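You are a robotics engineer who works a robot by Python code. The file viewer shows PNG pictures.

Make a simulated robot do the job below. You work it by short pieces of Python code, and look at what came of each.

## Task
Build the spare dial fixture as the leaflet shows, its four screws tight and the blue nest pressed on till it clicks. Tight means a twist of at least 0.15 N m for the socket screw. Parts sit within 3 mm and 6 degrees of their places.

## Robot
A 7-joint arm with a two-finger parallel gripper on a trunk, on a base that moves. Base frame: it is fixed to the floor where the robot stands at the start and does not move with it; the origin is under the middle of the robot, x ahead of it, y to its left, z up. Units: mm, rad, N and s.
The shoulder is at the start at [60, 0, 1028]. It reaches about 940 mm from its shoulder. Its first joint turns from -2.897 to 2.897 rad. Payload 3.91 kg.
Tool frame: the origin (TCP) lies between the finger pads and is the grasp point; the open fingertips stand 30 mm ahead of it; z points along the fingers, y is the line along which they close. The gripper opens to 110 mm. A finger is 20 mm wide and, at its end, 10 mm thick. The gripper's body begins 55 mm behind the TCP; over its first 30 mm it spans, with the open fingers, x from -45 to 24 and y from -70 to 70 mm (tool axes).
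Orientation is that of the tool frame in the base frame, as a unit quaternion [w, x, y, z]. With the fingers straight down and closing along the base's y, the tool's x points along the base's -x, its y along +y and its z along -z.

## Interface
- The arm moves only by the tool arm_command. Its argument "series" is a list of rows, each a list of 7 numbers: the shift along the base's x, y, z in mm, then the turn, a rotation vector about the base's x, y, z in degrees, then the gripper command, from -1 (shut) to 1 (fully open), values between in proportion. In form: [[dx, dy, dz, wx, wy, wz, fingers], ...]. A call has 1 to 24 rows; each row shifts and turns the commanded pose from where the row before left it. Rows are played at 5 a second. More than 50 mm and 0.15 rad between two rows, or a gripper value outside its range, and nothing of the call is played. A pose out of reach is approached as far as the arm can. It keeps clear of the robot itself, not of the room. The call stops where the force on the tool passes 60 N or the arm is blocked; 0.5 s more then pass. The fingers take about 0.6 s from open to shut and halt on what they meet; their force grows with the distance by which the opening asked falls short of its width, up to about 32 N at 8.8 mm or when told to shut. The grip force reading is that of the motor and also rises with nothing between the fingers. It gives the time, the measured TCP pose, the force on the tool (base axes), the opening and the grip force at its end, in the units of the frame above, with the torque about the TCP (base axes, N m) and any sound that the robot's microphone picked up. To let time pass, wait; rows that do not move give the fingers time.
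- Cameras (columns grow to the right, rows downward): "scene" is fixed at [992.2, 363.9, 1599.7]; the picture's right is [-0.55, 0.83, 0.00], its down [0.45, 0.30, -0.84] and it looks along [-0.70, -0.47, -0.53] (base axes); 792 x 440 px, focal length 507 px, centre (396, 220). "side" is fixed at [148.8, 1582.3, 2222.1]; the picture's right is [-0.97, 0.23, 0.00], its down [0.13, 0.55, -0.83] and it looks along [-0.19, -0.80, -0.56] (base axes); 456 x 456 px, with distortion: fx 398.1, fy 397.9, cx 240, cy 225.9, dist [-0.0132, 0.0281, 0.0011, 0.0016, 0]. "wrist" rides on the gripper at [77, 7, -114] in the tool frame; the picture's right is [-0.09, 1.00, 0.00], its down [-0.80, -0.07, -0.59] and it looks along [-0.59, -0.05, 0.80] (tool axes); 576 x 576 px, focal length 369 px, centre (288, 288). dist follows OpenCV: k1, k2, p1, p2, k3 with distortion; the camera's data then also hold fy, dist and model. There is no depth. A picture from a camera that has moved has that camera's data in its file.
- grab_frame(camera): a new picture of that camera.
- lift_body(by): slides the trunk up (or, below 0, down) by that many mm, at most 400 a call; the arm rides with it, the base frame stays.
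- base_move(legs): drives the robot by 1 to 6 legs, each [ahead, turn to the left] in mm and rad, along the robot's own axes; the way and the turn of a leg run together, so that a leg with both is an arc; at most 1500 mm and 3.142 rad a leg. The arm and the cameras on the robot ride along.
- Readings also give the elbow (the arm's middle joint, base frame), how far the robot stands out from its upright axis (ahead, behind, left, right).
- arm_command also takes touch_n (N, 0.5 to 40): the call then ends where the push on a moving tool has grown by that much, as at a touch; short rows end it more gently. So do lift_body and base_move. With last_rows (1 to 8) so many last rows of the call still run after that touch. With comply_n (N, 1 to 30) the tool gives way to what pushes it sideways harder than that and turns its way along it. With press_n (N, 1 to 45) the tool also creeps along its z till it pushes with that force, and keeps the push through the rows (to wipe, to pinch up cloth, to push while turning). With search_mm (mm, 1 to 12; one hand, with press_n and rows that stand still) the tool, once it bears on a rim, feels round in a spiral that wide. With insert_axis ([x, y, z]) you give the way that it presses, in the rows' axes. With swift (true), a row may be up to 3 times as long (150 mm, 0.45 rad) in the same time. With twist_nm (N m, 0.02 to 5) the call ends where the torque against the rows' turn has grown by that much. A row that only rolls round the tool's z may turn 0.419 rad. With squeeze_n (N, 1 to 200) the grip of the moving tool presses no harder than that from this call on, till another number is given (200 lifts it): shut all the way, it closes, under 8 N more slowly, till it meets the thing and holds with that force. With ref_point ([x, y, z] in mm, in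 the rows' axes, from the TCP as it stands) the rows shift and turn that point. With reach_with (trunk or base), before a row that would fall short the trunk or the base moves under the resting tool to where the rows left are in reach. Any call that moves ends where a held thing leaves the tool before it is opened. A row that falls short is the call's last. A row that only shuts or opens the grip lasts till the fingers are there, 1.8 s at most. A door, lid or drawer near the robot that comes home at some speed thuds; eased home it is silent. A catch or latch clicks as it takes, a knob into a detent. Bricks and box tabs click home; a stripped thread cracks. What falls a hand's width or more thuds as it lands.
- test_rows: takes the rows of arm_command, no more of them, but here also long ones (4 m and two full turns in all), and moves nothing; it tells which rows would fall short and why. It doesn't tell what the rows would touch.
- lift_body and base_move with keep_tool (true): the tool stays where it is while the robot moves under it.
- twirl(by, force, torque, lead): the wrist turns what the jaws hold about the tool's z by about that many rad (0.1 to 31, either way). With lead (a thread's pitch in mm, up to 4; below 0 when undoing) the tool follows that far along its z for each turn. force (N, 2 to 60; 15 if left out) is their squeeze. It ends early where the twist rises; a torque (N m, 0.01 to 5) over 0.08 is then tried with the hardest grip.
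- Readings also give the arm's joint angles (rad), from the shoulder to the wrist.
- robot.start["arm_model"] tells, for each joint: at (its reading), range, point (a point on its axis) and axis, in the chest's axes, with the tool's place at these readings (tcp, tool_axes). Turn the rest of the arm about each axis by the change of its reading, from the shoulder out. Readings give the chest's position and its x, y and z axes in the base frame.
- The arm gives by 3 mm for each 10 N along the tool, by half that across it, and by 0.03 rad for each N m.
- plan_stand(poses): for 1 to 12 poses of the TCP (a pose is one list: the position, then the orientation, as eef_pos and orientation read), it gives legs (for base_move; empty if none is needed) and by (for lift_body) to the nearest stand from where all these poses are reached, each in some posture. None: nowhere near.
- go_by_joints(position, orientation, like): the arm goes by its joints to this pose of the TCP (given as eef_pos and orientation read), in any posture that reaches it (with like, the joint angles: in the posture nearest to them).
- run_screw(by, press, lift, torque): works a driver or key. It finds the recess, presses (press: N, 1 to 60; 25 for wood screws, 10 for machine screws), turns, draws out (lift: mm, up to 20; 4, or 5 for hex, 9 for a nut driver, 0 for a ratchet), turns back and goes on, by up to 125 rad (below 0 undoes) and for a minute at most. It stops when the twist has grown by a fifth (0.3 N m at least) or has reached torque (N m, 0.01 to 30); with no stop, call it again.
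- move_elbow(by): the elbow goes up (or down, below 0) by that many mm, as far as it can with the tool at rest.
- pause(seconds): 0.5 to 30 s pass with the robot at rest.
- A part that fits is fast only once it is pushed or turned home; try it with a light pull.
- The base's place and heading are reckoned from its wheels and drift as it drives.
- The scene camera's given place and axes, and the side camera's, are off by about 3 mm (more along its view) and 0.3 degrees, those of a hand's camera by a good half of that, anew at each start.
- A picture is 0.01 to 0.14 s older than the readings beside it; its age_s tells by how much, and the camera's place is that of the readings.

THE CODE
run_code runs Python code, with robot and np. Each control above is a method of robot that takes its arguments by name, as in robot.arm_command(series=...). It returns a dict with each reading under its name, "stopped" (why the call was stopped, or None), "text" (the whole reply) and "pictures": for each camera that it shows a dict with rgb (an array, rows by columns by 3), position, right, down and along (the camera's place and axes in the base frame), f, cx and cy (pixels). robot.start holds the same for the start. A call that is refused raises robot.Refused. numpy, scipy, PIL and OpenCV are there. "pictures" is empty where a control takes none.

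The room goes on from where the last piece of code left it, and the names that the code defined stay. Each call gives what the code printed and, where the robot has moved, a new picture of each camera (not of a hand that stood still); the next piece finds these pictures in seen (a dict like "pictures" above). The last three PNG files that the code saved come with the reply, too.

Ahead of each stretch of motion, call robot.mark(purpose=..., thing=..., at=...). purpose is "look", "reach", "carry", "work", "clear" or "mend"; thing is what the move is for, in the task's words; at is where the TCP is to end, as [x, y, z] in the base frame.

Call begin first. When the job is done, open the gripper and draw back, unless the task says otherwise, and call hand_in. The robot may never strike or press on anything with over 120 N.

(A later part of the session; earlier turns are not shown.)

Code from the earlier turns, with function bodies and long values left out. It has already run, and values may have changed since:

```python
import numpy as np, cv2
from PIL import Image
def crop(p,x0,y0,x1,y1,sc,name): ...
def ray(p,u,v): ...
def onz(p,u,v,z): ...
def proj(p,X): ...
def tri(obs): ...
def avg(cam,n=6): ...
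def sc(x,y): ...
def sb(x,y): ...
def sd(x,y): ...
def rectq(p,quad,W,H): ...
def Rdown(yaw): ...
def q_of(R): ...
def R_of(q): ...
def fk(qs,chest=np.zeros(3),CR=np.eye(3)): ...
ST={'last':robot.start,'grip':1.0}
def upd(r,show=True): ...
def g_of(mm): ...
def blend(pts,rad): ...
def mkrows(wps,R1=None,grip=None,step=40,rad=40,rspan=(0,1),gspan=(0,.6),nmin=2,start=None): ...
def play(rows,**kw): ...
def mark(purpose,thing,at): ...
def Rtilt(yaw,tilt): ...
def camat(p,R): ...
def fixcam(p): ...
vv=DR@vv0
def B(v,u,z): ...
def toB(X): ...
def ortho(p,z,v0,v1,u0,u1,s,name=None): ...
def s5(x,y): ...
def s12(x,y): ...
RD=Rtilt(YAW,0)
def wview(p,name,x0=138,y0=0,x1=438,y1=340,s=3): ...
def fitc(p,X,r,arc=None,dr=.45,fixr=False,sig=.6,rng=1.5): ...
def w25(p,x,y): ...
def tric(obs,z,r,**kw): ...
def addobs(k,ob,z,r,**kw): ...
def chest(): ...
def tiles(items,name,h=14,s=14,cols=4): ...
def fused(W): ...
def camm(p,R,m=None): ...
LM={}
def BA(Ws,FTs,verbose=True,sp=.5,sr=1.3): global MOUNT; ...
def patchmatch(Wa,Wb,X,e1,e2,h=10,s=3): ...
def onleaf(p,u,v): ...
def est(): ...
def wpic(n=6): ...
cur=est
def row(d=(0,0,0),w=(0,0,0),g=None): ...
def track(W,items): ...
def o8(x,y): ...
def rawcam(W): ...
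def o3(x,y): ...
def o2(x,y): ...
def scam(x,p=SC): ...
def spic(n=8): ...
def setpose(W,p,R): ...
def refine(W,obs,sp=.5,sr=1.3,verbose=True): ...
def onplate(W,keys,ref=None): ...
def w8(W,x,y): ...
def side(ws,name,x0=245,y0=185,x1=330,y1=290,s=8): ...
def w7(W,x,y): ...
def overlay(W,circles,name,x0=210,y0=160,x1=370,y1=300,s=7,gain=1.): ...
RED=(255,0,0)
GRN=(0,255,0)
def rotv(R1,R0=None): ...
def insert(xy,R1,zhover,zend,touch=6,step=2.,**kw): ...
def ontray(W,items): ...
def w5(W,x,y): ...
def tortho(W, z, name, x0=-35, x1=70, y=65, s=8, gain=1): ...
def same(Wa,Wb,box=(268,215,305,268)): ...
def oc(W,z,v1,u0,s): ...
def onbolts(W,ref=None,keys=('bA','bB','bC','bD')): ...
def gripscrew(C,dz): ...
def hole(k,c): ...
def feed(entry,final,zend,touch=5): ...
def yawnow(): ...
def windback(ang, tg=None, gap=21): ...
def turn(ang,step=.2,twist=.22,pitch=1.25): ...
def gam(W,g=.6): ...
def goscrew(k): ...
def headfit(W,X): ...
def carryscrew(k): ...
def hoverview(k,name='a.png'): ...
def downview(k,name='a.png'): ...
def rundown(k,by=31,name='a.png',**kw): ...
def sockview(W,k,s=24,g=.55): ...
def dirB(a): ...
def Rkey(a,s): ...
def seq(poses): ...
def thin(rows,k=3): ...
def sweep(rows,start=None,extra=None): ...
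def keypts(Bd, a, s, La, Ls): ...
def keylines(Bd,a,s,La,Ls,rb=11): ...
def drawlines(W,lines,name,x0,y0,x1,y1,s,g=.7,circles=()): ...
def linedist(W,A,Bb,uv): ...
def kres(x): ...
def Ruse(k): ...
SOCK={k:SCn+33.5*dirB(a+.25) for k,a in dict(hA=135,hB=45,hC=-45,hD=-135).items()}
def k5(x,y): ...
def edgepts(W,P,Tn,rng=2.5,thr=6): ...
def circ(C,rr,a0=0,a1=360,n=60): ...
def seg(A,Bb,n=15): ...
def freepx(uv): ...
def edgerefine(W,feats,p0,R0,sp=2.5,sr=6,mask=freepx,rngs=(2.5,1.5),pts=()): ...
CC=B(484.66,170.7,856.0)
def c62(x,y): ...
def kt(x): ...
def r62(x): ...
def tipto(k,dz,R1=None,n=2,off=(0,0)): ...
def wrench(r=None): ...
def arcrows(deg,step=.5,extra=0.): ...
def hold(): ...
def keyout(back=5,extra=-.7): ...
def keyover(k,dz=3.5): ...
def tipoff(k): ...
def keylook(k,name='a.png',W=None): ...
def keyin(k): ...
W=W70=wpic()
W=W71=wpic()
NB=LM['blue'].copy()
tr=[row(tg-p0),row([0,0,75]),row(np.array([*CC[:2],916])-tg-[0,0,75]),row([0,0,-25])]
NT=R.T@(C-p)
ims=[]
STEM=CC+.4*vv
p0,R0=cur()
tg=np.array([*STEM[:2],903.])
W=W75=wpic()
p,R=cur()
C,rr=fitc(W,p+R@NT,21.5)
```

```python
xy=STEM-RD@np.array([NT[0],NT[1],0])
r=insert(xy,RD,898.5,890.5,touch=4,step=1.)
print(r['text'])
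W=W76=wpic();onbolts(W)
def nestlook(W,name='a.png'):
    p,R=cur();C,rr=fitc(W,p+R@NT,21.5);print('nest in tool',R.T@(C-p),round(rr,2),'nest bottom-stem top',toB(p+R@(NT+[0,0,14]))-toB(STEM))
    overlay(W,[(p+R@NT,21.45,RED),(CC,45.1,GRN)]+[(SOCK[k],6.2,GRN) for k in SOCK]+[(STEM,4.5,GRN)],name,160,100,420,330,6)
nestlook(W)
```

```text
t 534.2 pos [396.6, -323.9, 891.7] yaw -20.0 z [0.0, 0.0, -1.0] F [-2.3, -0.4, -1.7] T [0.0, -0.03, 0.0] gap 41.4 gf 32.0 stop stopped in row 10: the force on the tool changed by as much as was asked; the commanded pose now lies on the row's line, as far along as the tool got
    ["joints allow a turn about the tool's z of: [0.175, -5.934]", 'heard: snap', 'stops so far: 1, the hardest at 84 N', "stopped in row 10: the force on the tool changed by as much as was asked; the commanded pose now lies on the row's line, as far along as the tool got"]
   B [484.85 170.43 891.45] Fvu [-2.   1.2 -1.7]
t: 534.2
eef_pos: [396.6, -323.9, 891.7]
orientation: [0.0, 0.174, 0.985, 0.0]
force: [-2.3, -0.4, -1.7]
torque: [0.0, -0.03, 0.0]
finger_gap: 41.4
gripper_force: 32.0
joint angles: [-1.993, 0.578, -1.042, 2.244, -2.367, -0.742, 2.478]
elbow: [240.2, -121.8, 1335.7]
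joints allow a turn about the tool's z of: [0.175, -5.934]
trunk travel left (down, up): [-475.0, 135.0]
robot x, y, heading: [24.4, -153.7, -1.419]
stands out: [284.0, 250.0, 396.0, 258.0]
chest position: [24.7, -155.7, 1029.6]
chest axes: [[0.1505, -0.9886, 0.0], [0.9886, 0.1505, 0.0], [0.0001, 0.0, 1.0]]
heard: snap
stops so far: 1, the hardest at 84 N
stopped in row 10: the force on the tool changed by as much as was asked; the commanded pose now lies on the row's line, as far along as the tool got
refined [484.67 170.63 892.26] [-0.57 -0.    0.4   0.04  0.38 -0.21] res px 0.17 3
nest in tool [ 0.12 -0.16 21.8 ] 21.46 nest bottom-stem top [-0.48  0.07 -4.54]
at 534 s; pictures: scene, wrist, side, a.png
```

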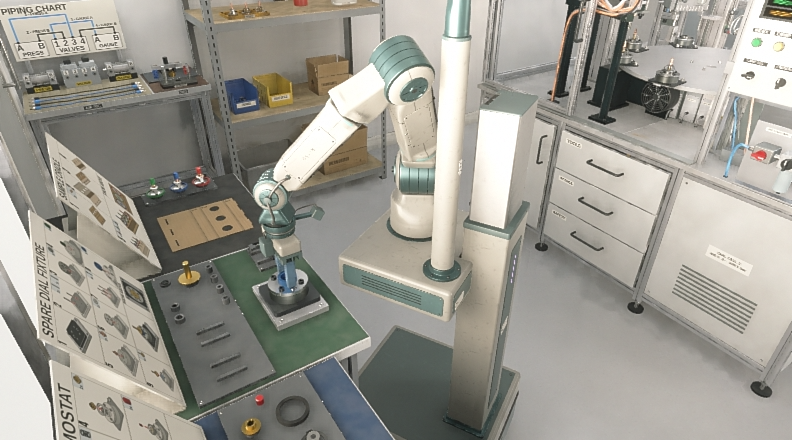

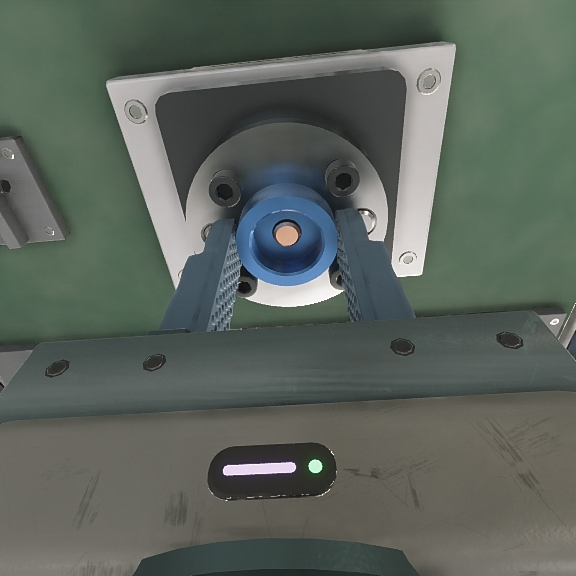

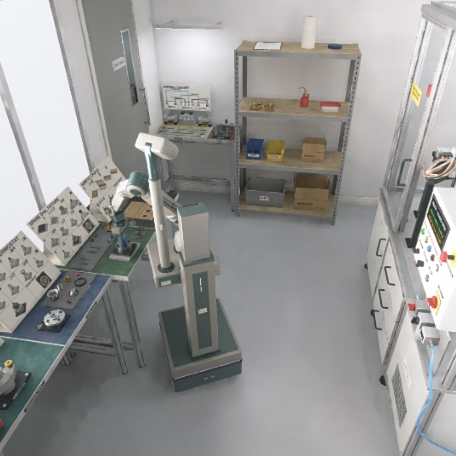

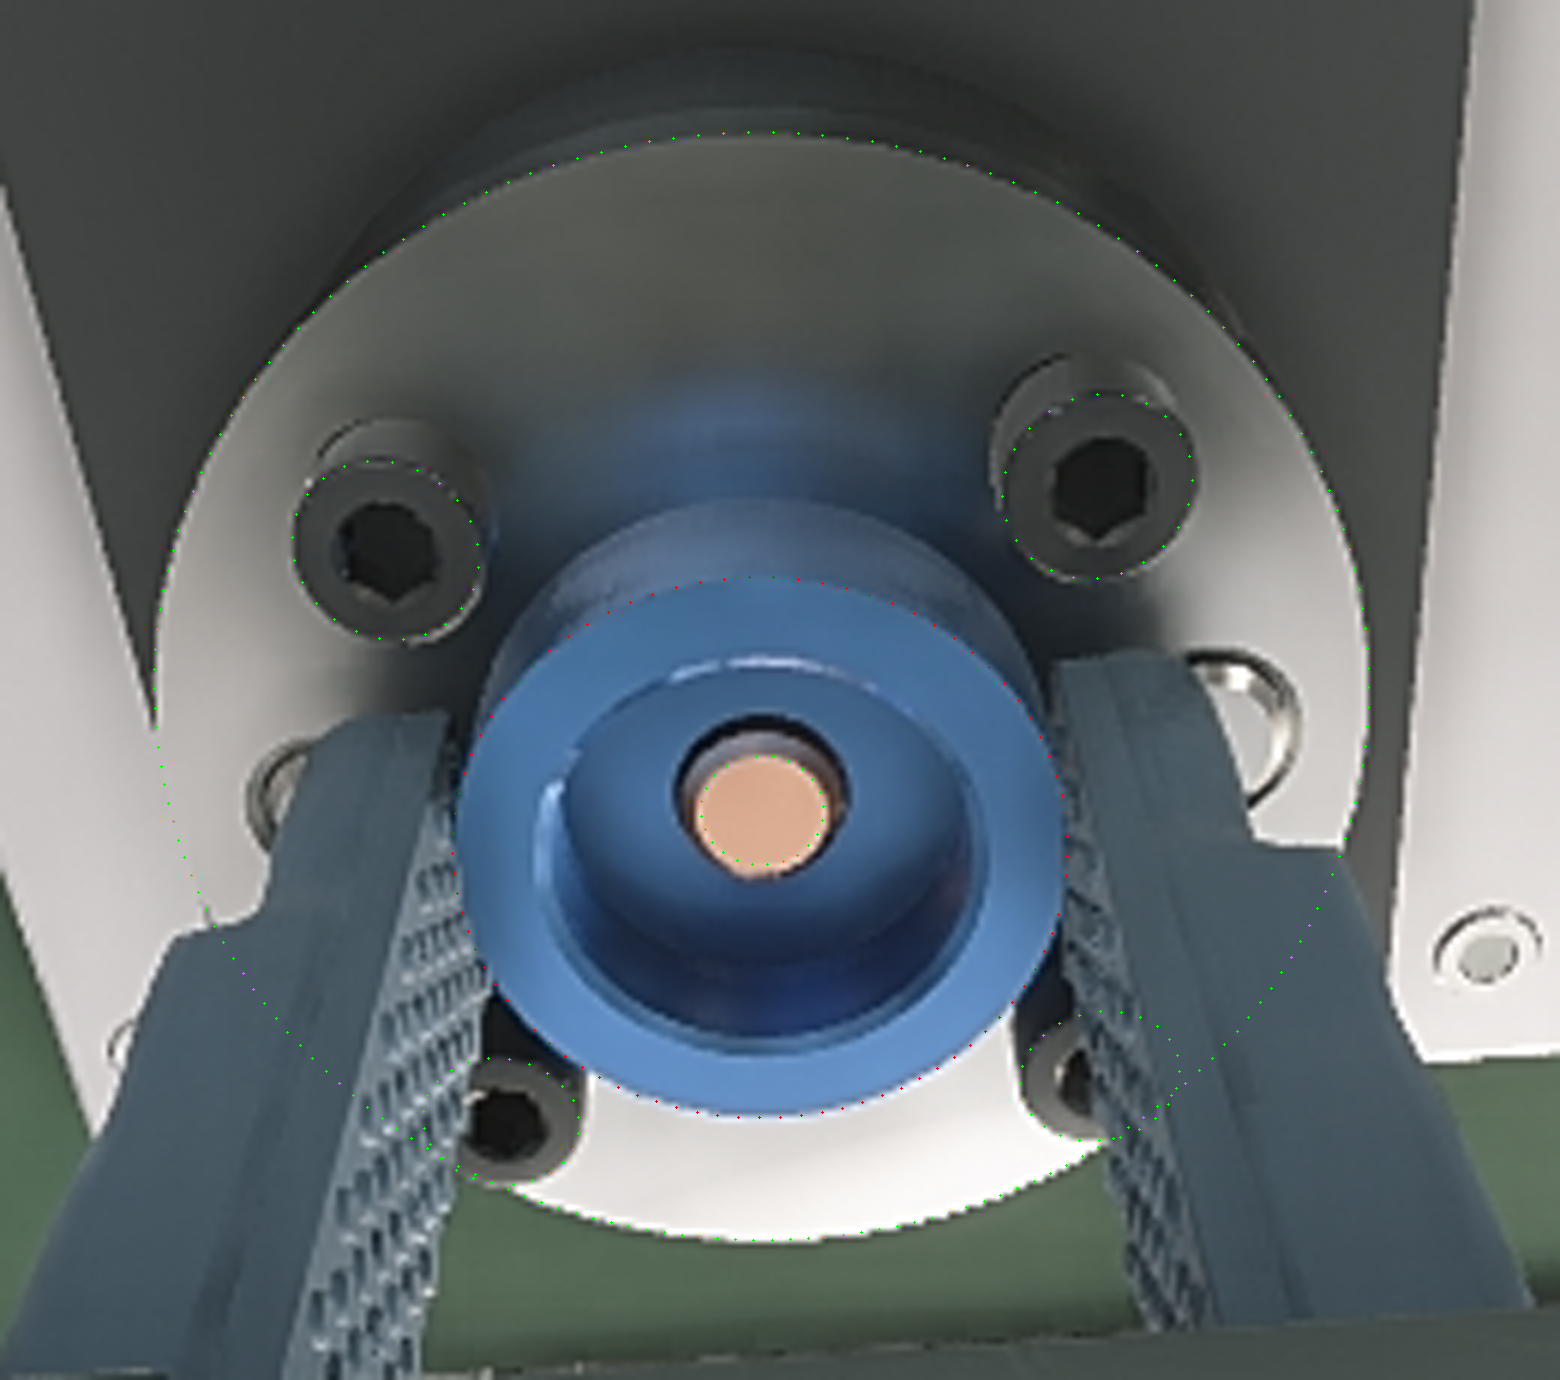

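```python
mark('work','blue nest',cur()[0]+[0,0,.5])
r=play([row((0,0,.3))]*3+[row()]*3,touch_n=3)
print(r.get('mean force'))
W=W77=wpic();onbolts(W);nestlook(W)
```

```text
t 535.5 pos [396.6, -323.9, 891.7] yaw -20.0 z [0.0, 0.0, -1.0] F [-0.9, -0.3, -0.4] T [0.02, 0.04, -0.01] gap 41.4 gf 31.9 stop stopped in row 4: the force on the tool changed by as much as was asked; the commanded pose now lies on the row's line, as far along as the tool got
    ["joints allow a turn about the tool's z of: [0.349, -5.934]", 'stops so far: 1, the hardest at 84 N', "stopped in row 4: the force on the tool changed by as much as was asked; the commanded pose now lies on the row's line, as far along as the tool got"]
None
refined [484.69 170.63 892.24] [-0.07 -0.1   0.56 -0.02  0.13  0.05] res px 0.16 3
nest in tool [ 0.12 -0.14 21.8 ] 21.46 nest bottom-stem top [-0.48  0.08 -4.56]
at 535 s; pictures: scene, wrist, side, a.png
```

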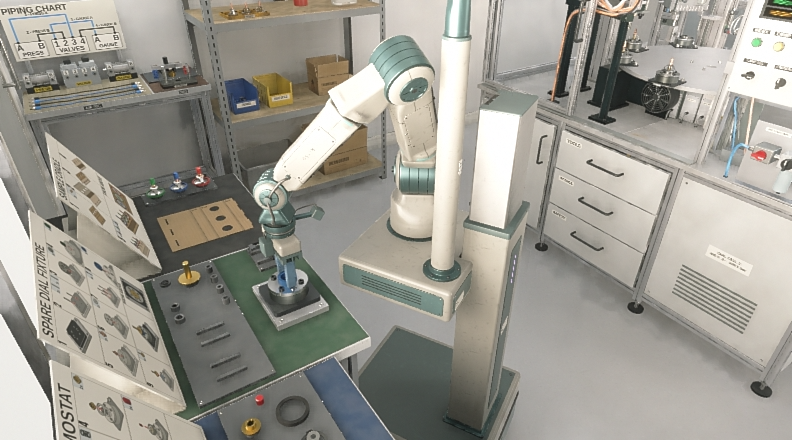

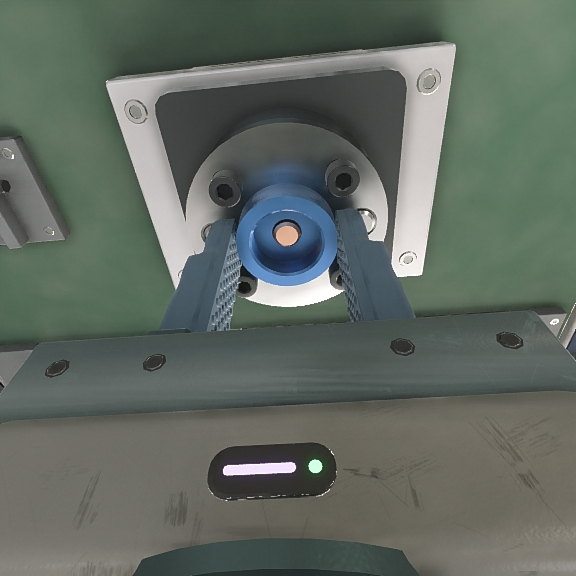

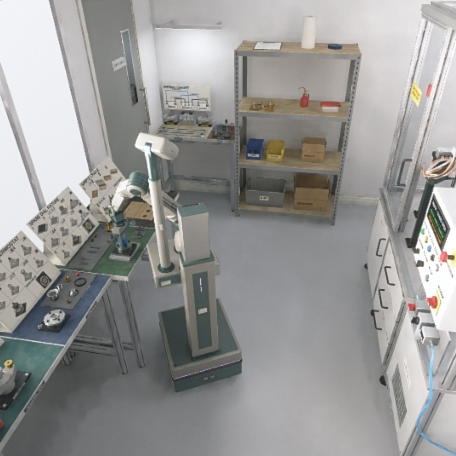

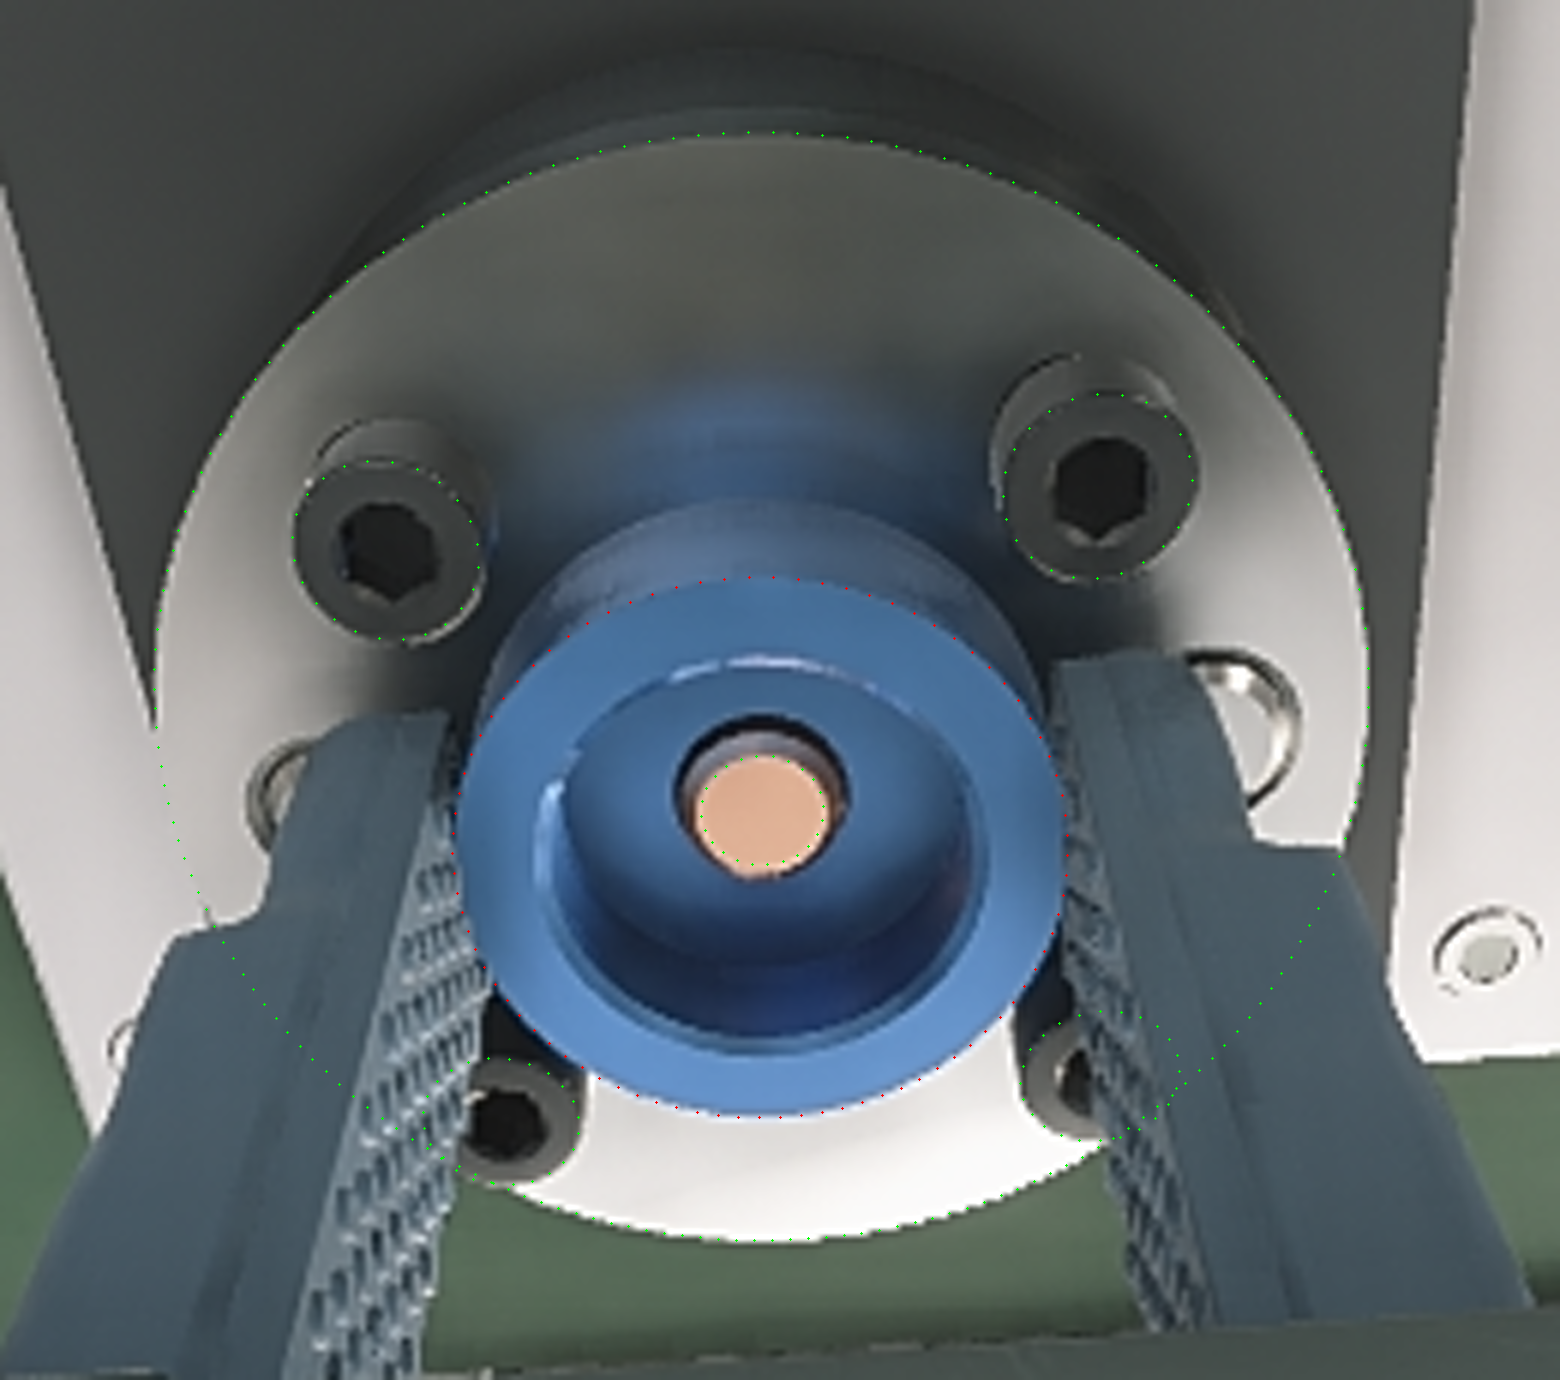

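```python
p0,R0=cur();BS=LM['bflange'].copy();tg=np.array([*BS[:2],893.])
g=g_of(52)
mark('clear','blue nest',p0+[0,0,30])
rows=mkrows([[*p0[:2],935],[*BS[:2],938],tg],RD,step=35,rad=28)
print(robot.test_rows(series=rows)['text'])
r=play([row(g=g)])
mark('reach','brass piece',[*BS[:2],862])
r=play(mkrows([[*p0[:2],935],[*BS[:2],938],tg],RD,grip=g_of(36),gspan=(.35,.7),step=35,rad=28))
W=W78=wpic();print(toB(cur()[0]),ST['last']['joint angles'],rotv(RD))
ontray(W,[('bflange',24.9),('tray1',2.9)])
C,rr=fitc(W,BS,24.9);print(toB(C),rr)
overlay(W,[(BS,24.9,RED),(np.array([*BS[:2],869]),7,GRN)],'a.png',170,110,410,330,6)
Image.fromarray(np.hstack([cv2.resize(np.ascontiguousarray(gam(w,.6)['rgb'][140:290,0:150]),None,fx=5,fy=5,interpolation=cv2.INTER_CUBIC) for w in(W70,W71)])).save('b.png')
```

```text
every row is in reach
t 536.0 pos [396.9, -323.8, 891.6] yaw -20.0 z [0.0003, 0.002, -1.0] F [0.8, 0.4, -0.7] T [-0.02, 0.0, 0.01] gap 51.6 gf 0.0 stop None
    ['mean force: [-0.15, 0.07, 0.13]', "joints allow a turn about the tool's z of: [0.349, -5.934]", 'stops so far: 1, the hardest at 84 N']
t 539.2 pos [503.2, -559.3, 894.4] yaw -20.1 z [-0.0056, 0.003, -1.0] F [-0.4, 1.0, 0.6] T [0.0, 0.0, 0.01] gap 36.2 gf 0.1 stop None
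    ["joints allow a turn about the tool's z of: [0.873, -5.585]", 'stops so far: 1, the hardest at 84 N']
[665.9  354.4  894.07] [-1.333, 0.946, -0.911, 1.491, -2.346, -1.11, 2.33] [-0.19 -0.31 -0.04]
refined [666.31 354.02 894.14] [ 0.51  0.22  0.07  0.02 -0.55  1.54] res px 1.19 2
[666.33 354.14 820.46] 24.824809540488662
at 539 s; pictures: scene, wrist, side, a.png, b.png
```

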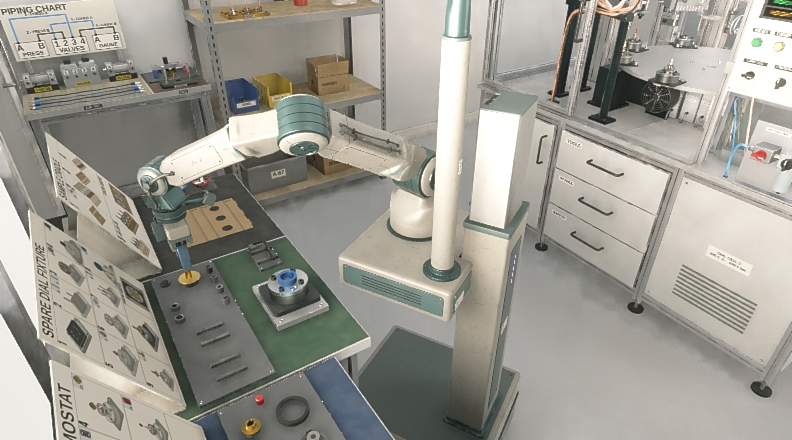

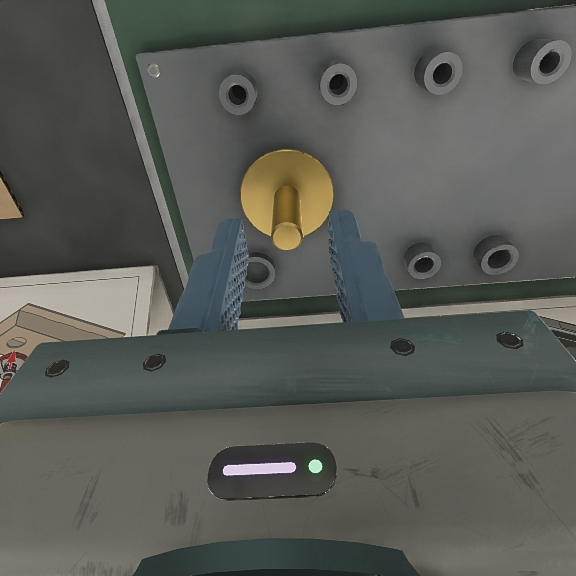

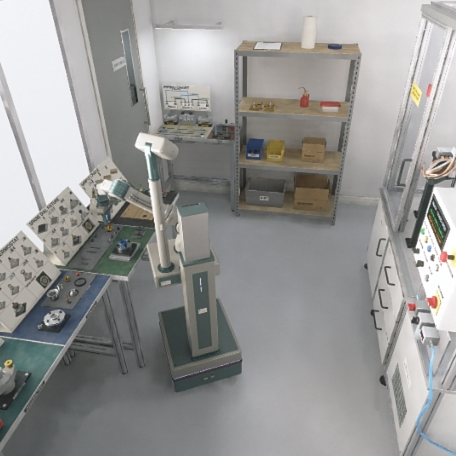

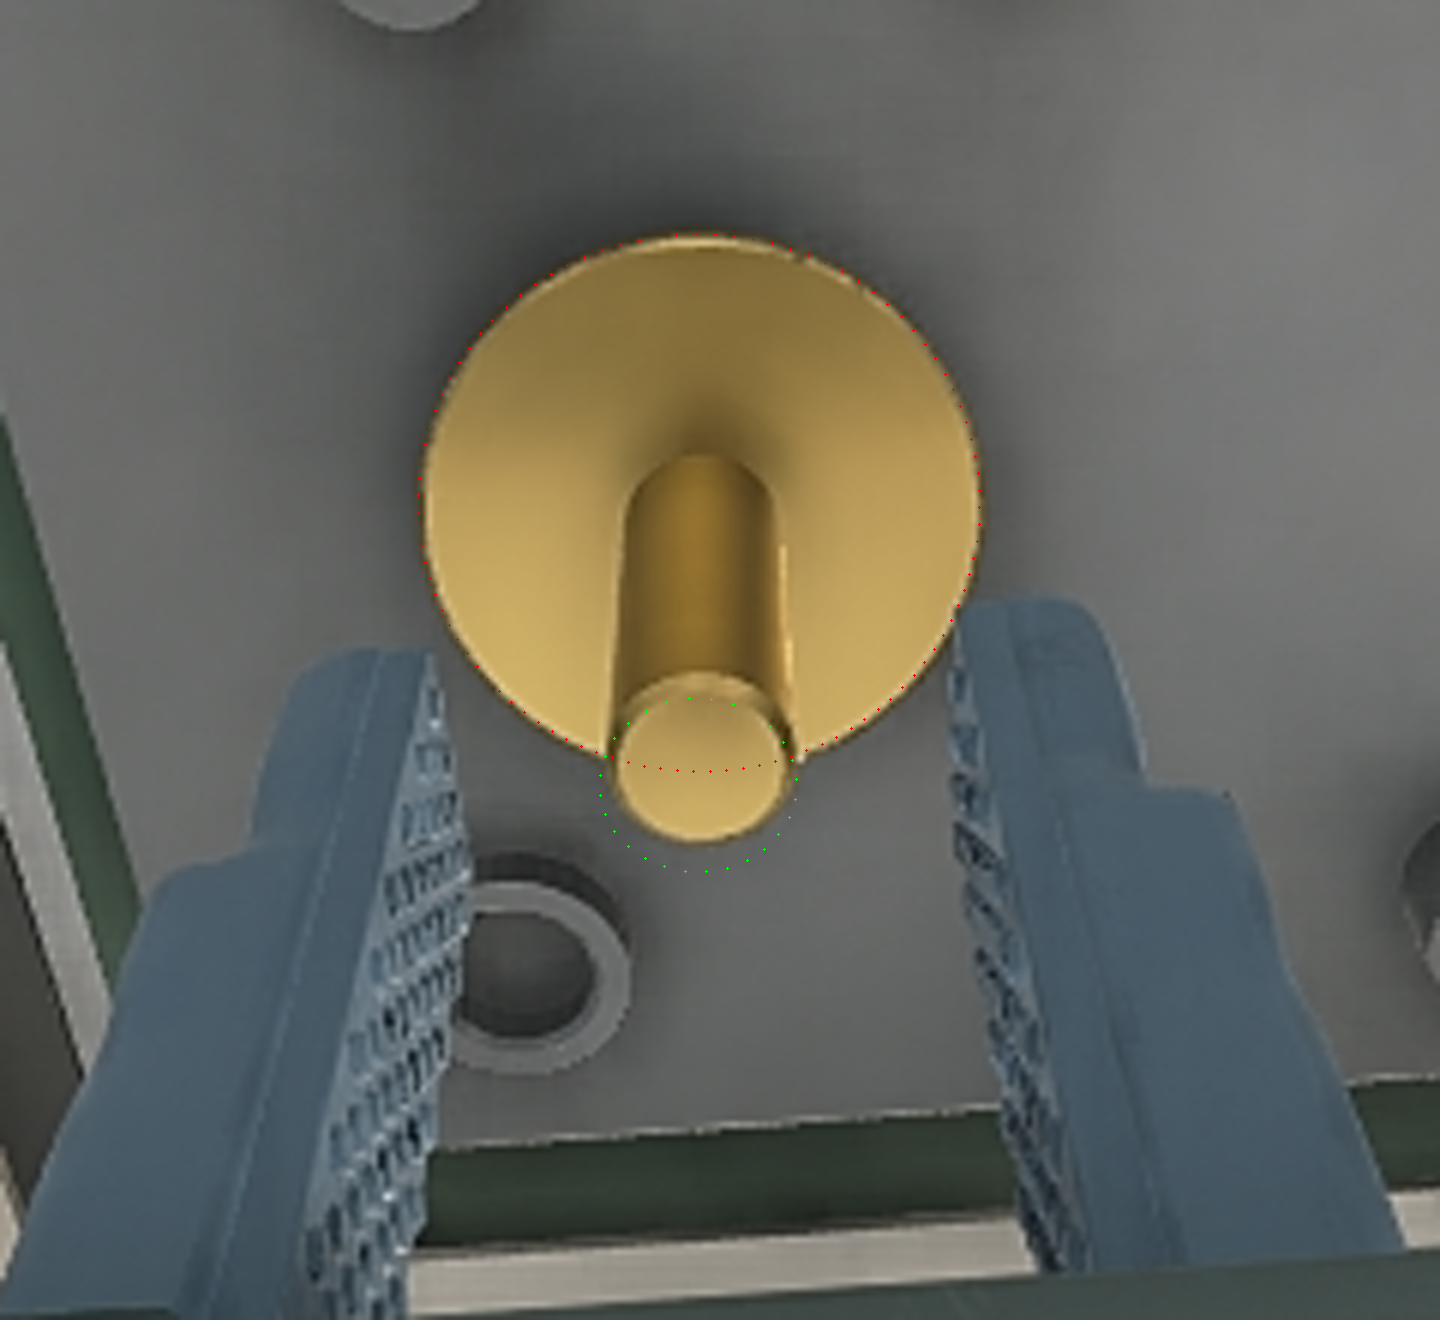

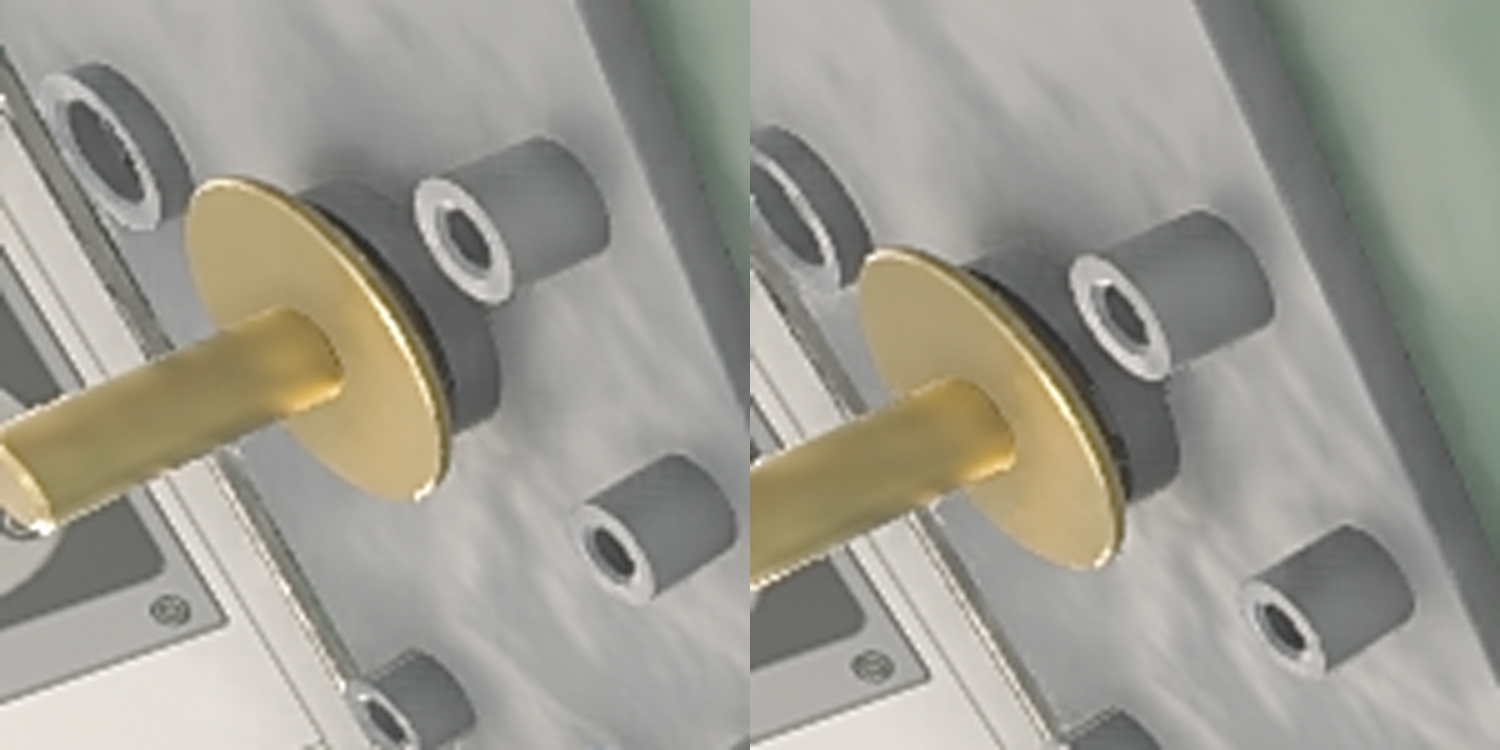

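```python
tg=np.array([*BS[:2],861.])
r=play(mkrows([tg],RD,grip=g_of(26),step=11)+[row(),row(g=-1),row(g=-1)],squeeze_n=25)
W=W79=wpic();print(toB(cur()[0]),ST['last']['joint angles'],rotv(RD))
C,rr=fitc(W,BS,24.9,arc=[(205,335)],fixr=True);p,R=cur();FT=R.T@(C-p);print(toB(C),rr,'flange in tool',FT)
overlay(W,[(C,24.9,RED),(np.array([*C[:2],866.5]),6,GRN)],'a.png',170,110,410,330,6)
```

```text
t 542.0 pos [503.4, -558.9, 861.9] yaw -20.1 z [0.0016, -0.0023, -1.0] F [0.3, -0.8, -0.2] T [0.0, 0.0, -0.01] gap 13.4 gf 20.2 stop None
    ['mean force: [0.03, 0.03, 0.02]', "joints allow a turn about the tool's z of: [0.873, -5.585]", 'stops so far: 1, the hardest at 84 N']
[665.86 353.78 860.64] [-1.314, 0.977, -0.86, 1.513, -2.323, -1.037, 2.313] [ 0.08  0.09 -0.09]
[666.5  353.9  820.46] 24.9 flange in tool [-0.56 -0.09 40.18]
at 542 s; pictures: scene, wrist, side, a.png
```

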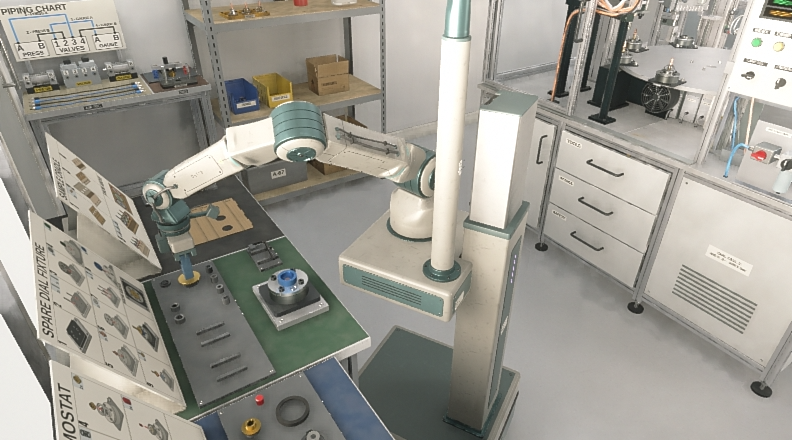

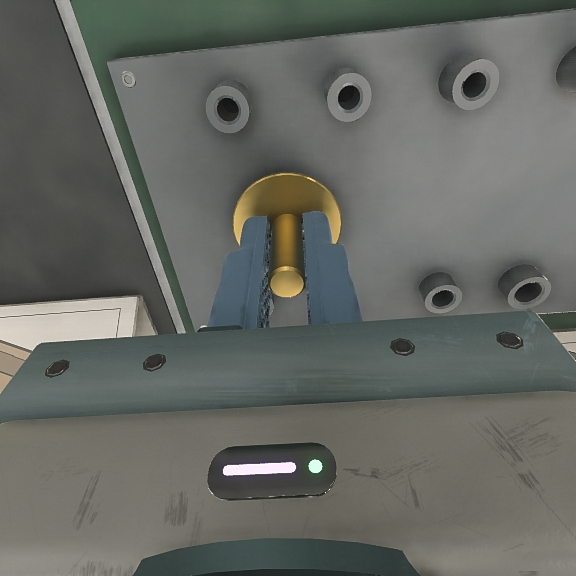

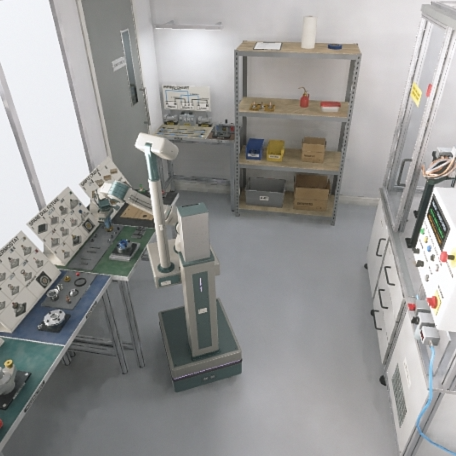

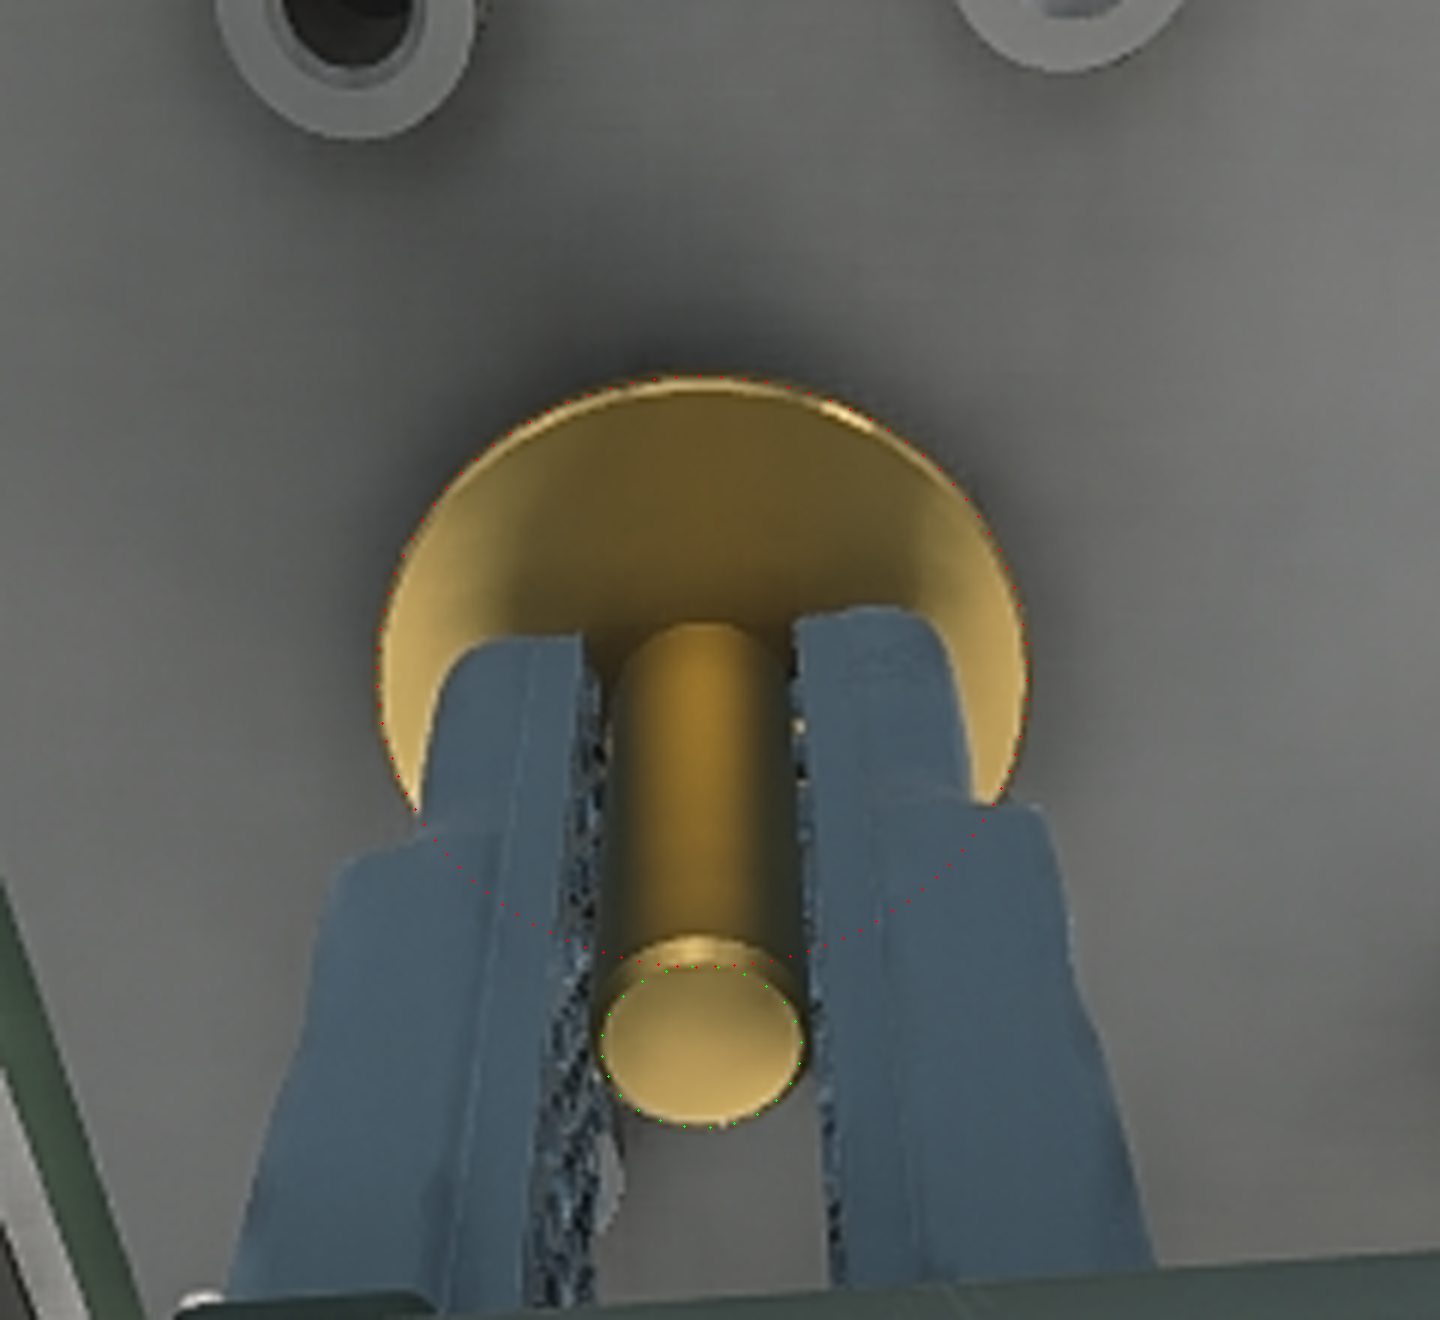

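```python
p0,R0=cur();NC=CC.copy();NC[2]=870.4
mark('carry','brass piece',[*NC[:2],914])
r=play([row((0,0,2)),row((0,0,4)),row((0,0,6)),row((0,0,8))])
W=wpic();p,R=cur();C,rr=fitc(W,p+R@FT,24.9,arc=[(205,335)],fixr=True);f2=R.T@(C-p);print(f2)
overlay(W,[(p+R@FT,24.9,RED),(p+R@(FT-[0,0,46]),6,GRN)],'b.png',170,110,410,330,6)
if not r['stopped'] and np.linalg.norm(f2-FT)<.8:
    r=play(mkrows([[*p[:2],950],[*NC[:2],953],[*NC[:2],934]],RD,step=30,rad=40))
    W=W80=wpic();print(toB(cur()[0]),rotv(RD));onbolts(W)
    p,R=cur();C,rr=fitc(W,p+R@FT,24.9,arc=[(205,335)],fixr=True);print(R.T@(C-p),'flange-nest',toB(C)-toB(NC))
    overlay(W,[(p+R@FT,24.9,RED),(p+R@(FT-[0,0,46]),6,RED),(NC,21.45,GRN),(CC,45.1,GRN)]+[(SOCK[k],6.2,GRN) for k in SOCK],'a.png',160,90,420,320,6)
```

```text
t 543.2 pos [504.1, -558.5, 882.1] yaw -20.1 z [0.002, -0.0003, -1.0] F [0.5, -0.3, -2.3] T [0.03, -0.03, 0.04] gap 13.4 gf 20.2 stop None
    ["joints allow a turn about the tool's z of: [0.873, -5.585]", 'stops so far: 1, the hardest at 84 N']
[-0.64 -0.01 40.18]
t 546.5 pos [395.7, -324.4, 933.4] yaw -19.9 z [-0.0003, -0.002, -1.0] F [0.5, 0.3, -1.4] T [-0.01, 0.03, 0.01] gap 13.4 gf 20.7 stop None
    ["joints allow a turn about the tool's z of: [0.0, -5.934]", 'stops so far: 1, the hardest at 84 N']
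[484.23 171.02 932.77] [ 0.09 -0.02 -0.15]
refined [484.83 170.96 933.23] [ 0.58 -0.16  0.45 -0.08 -0.42  0.2 ] res px 0.15 3
[-0.26 -0.29 40.18] flange-nest [ 0.46  0.61 22.65]
at 547 s; pictures: scene, wrist, side, b.png, a.png
```

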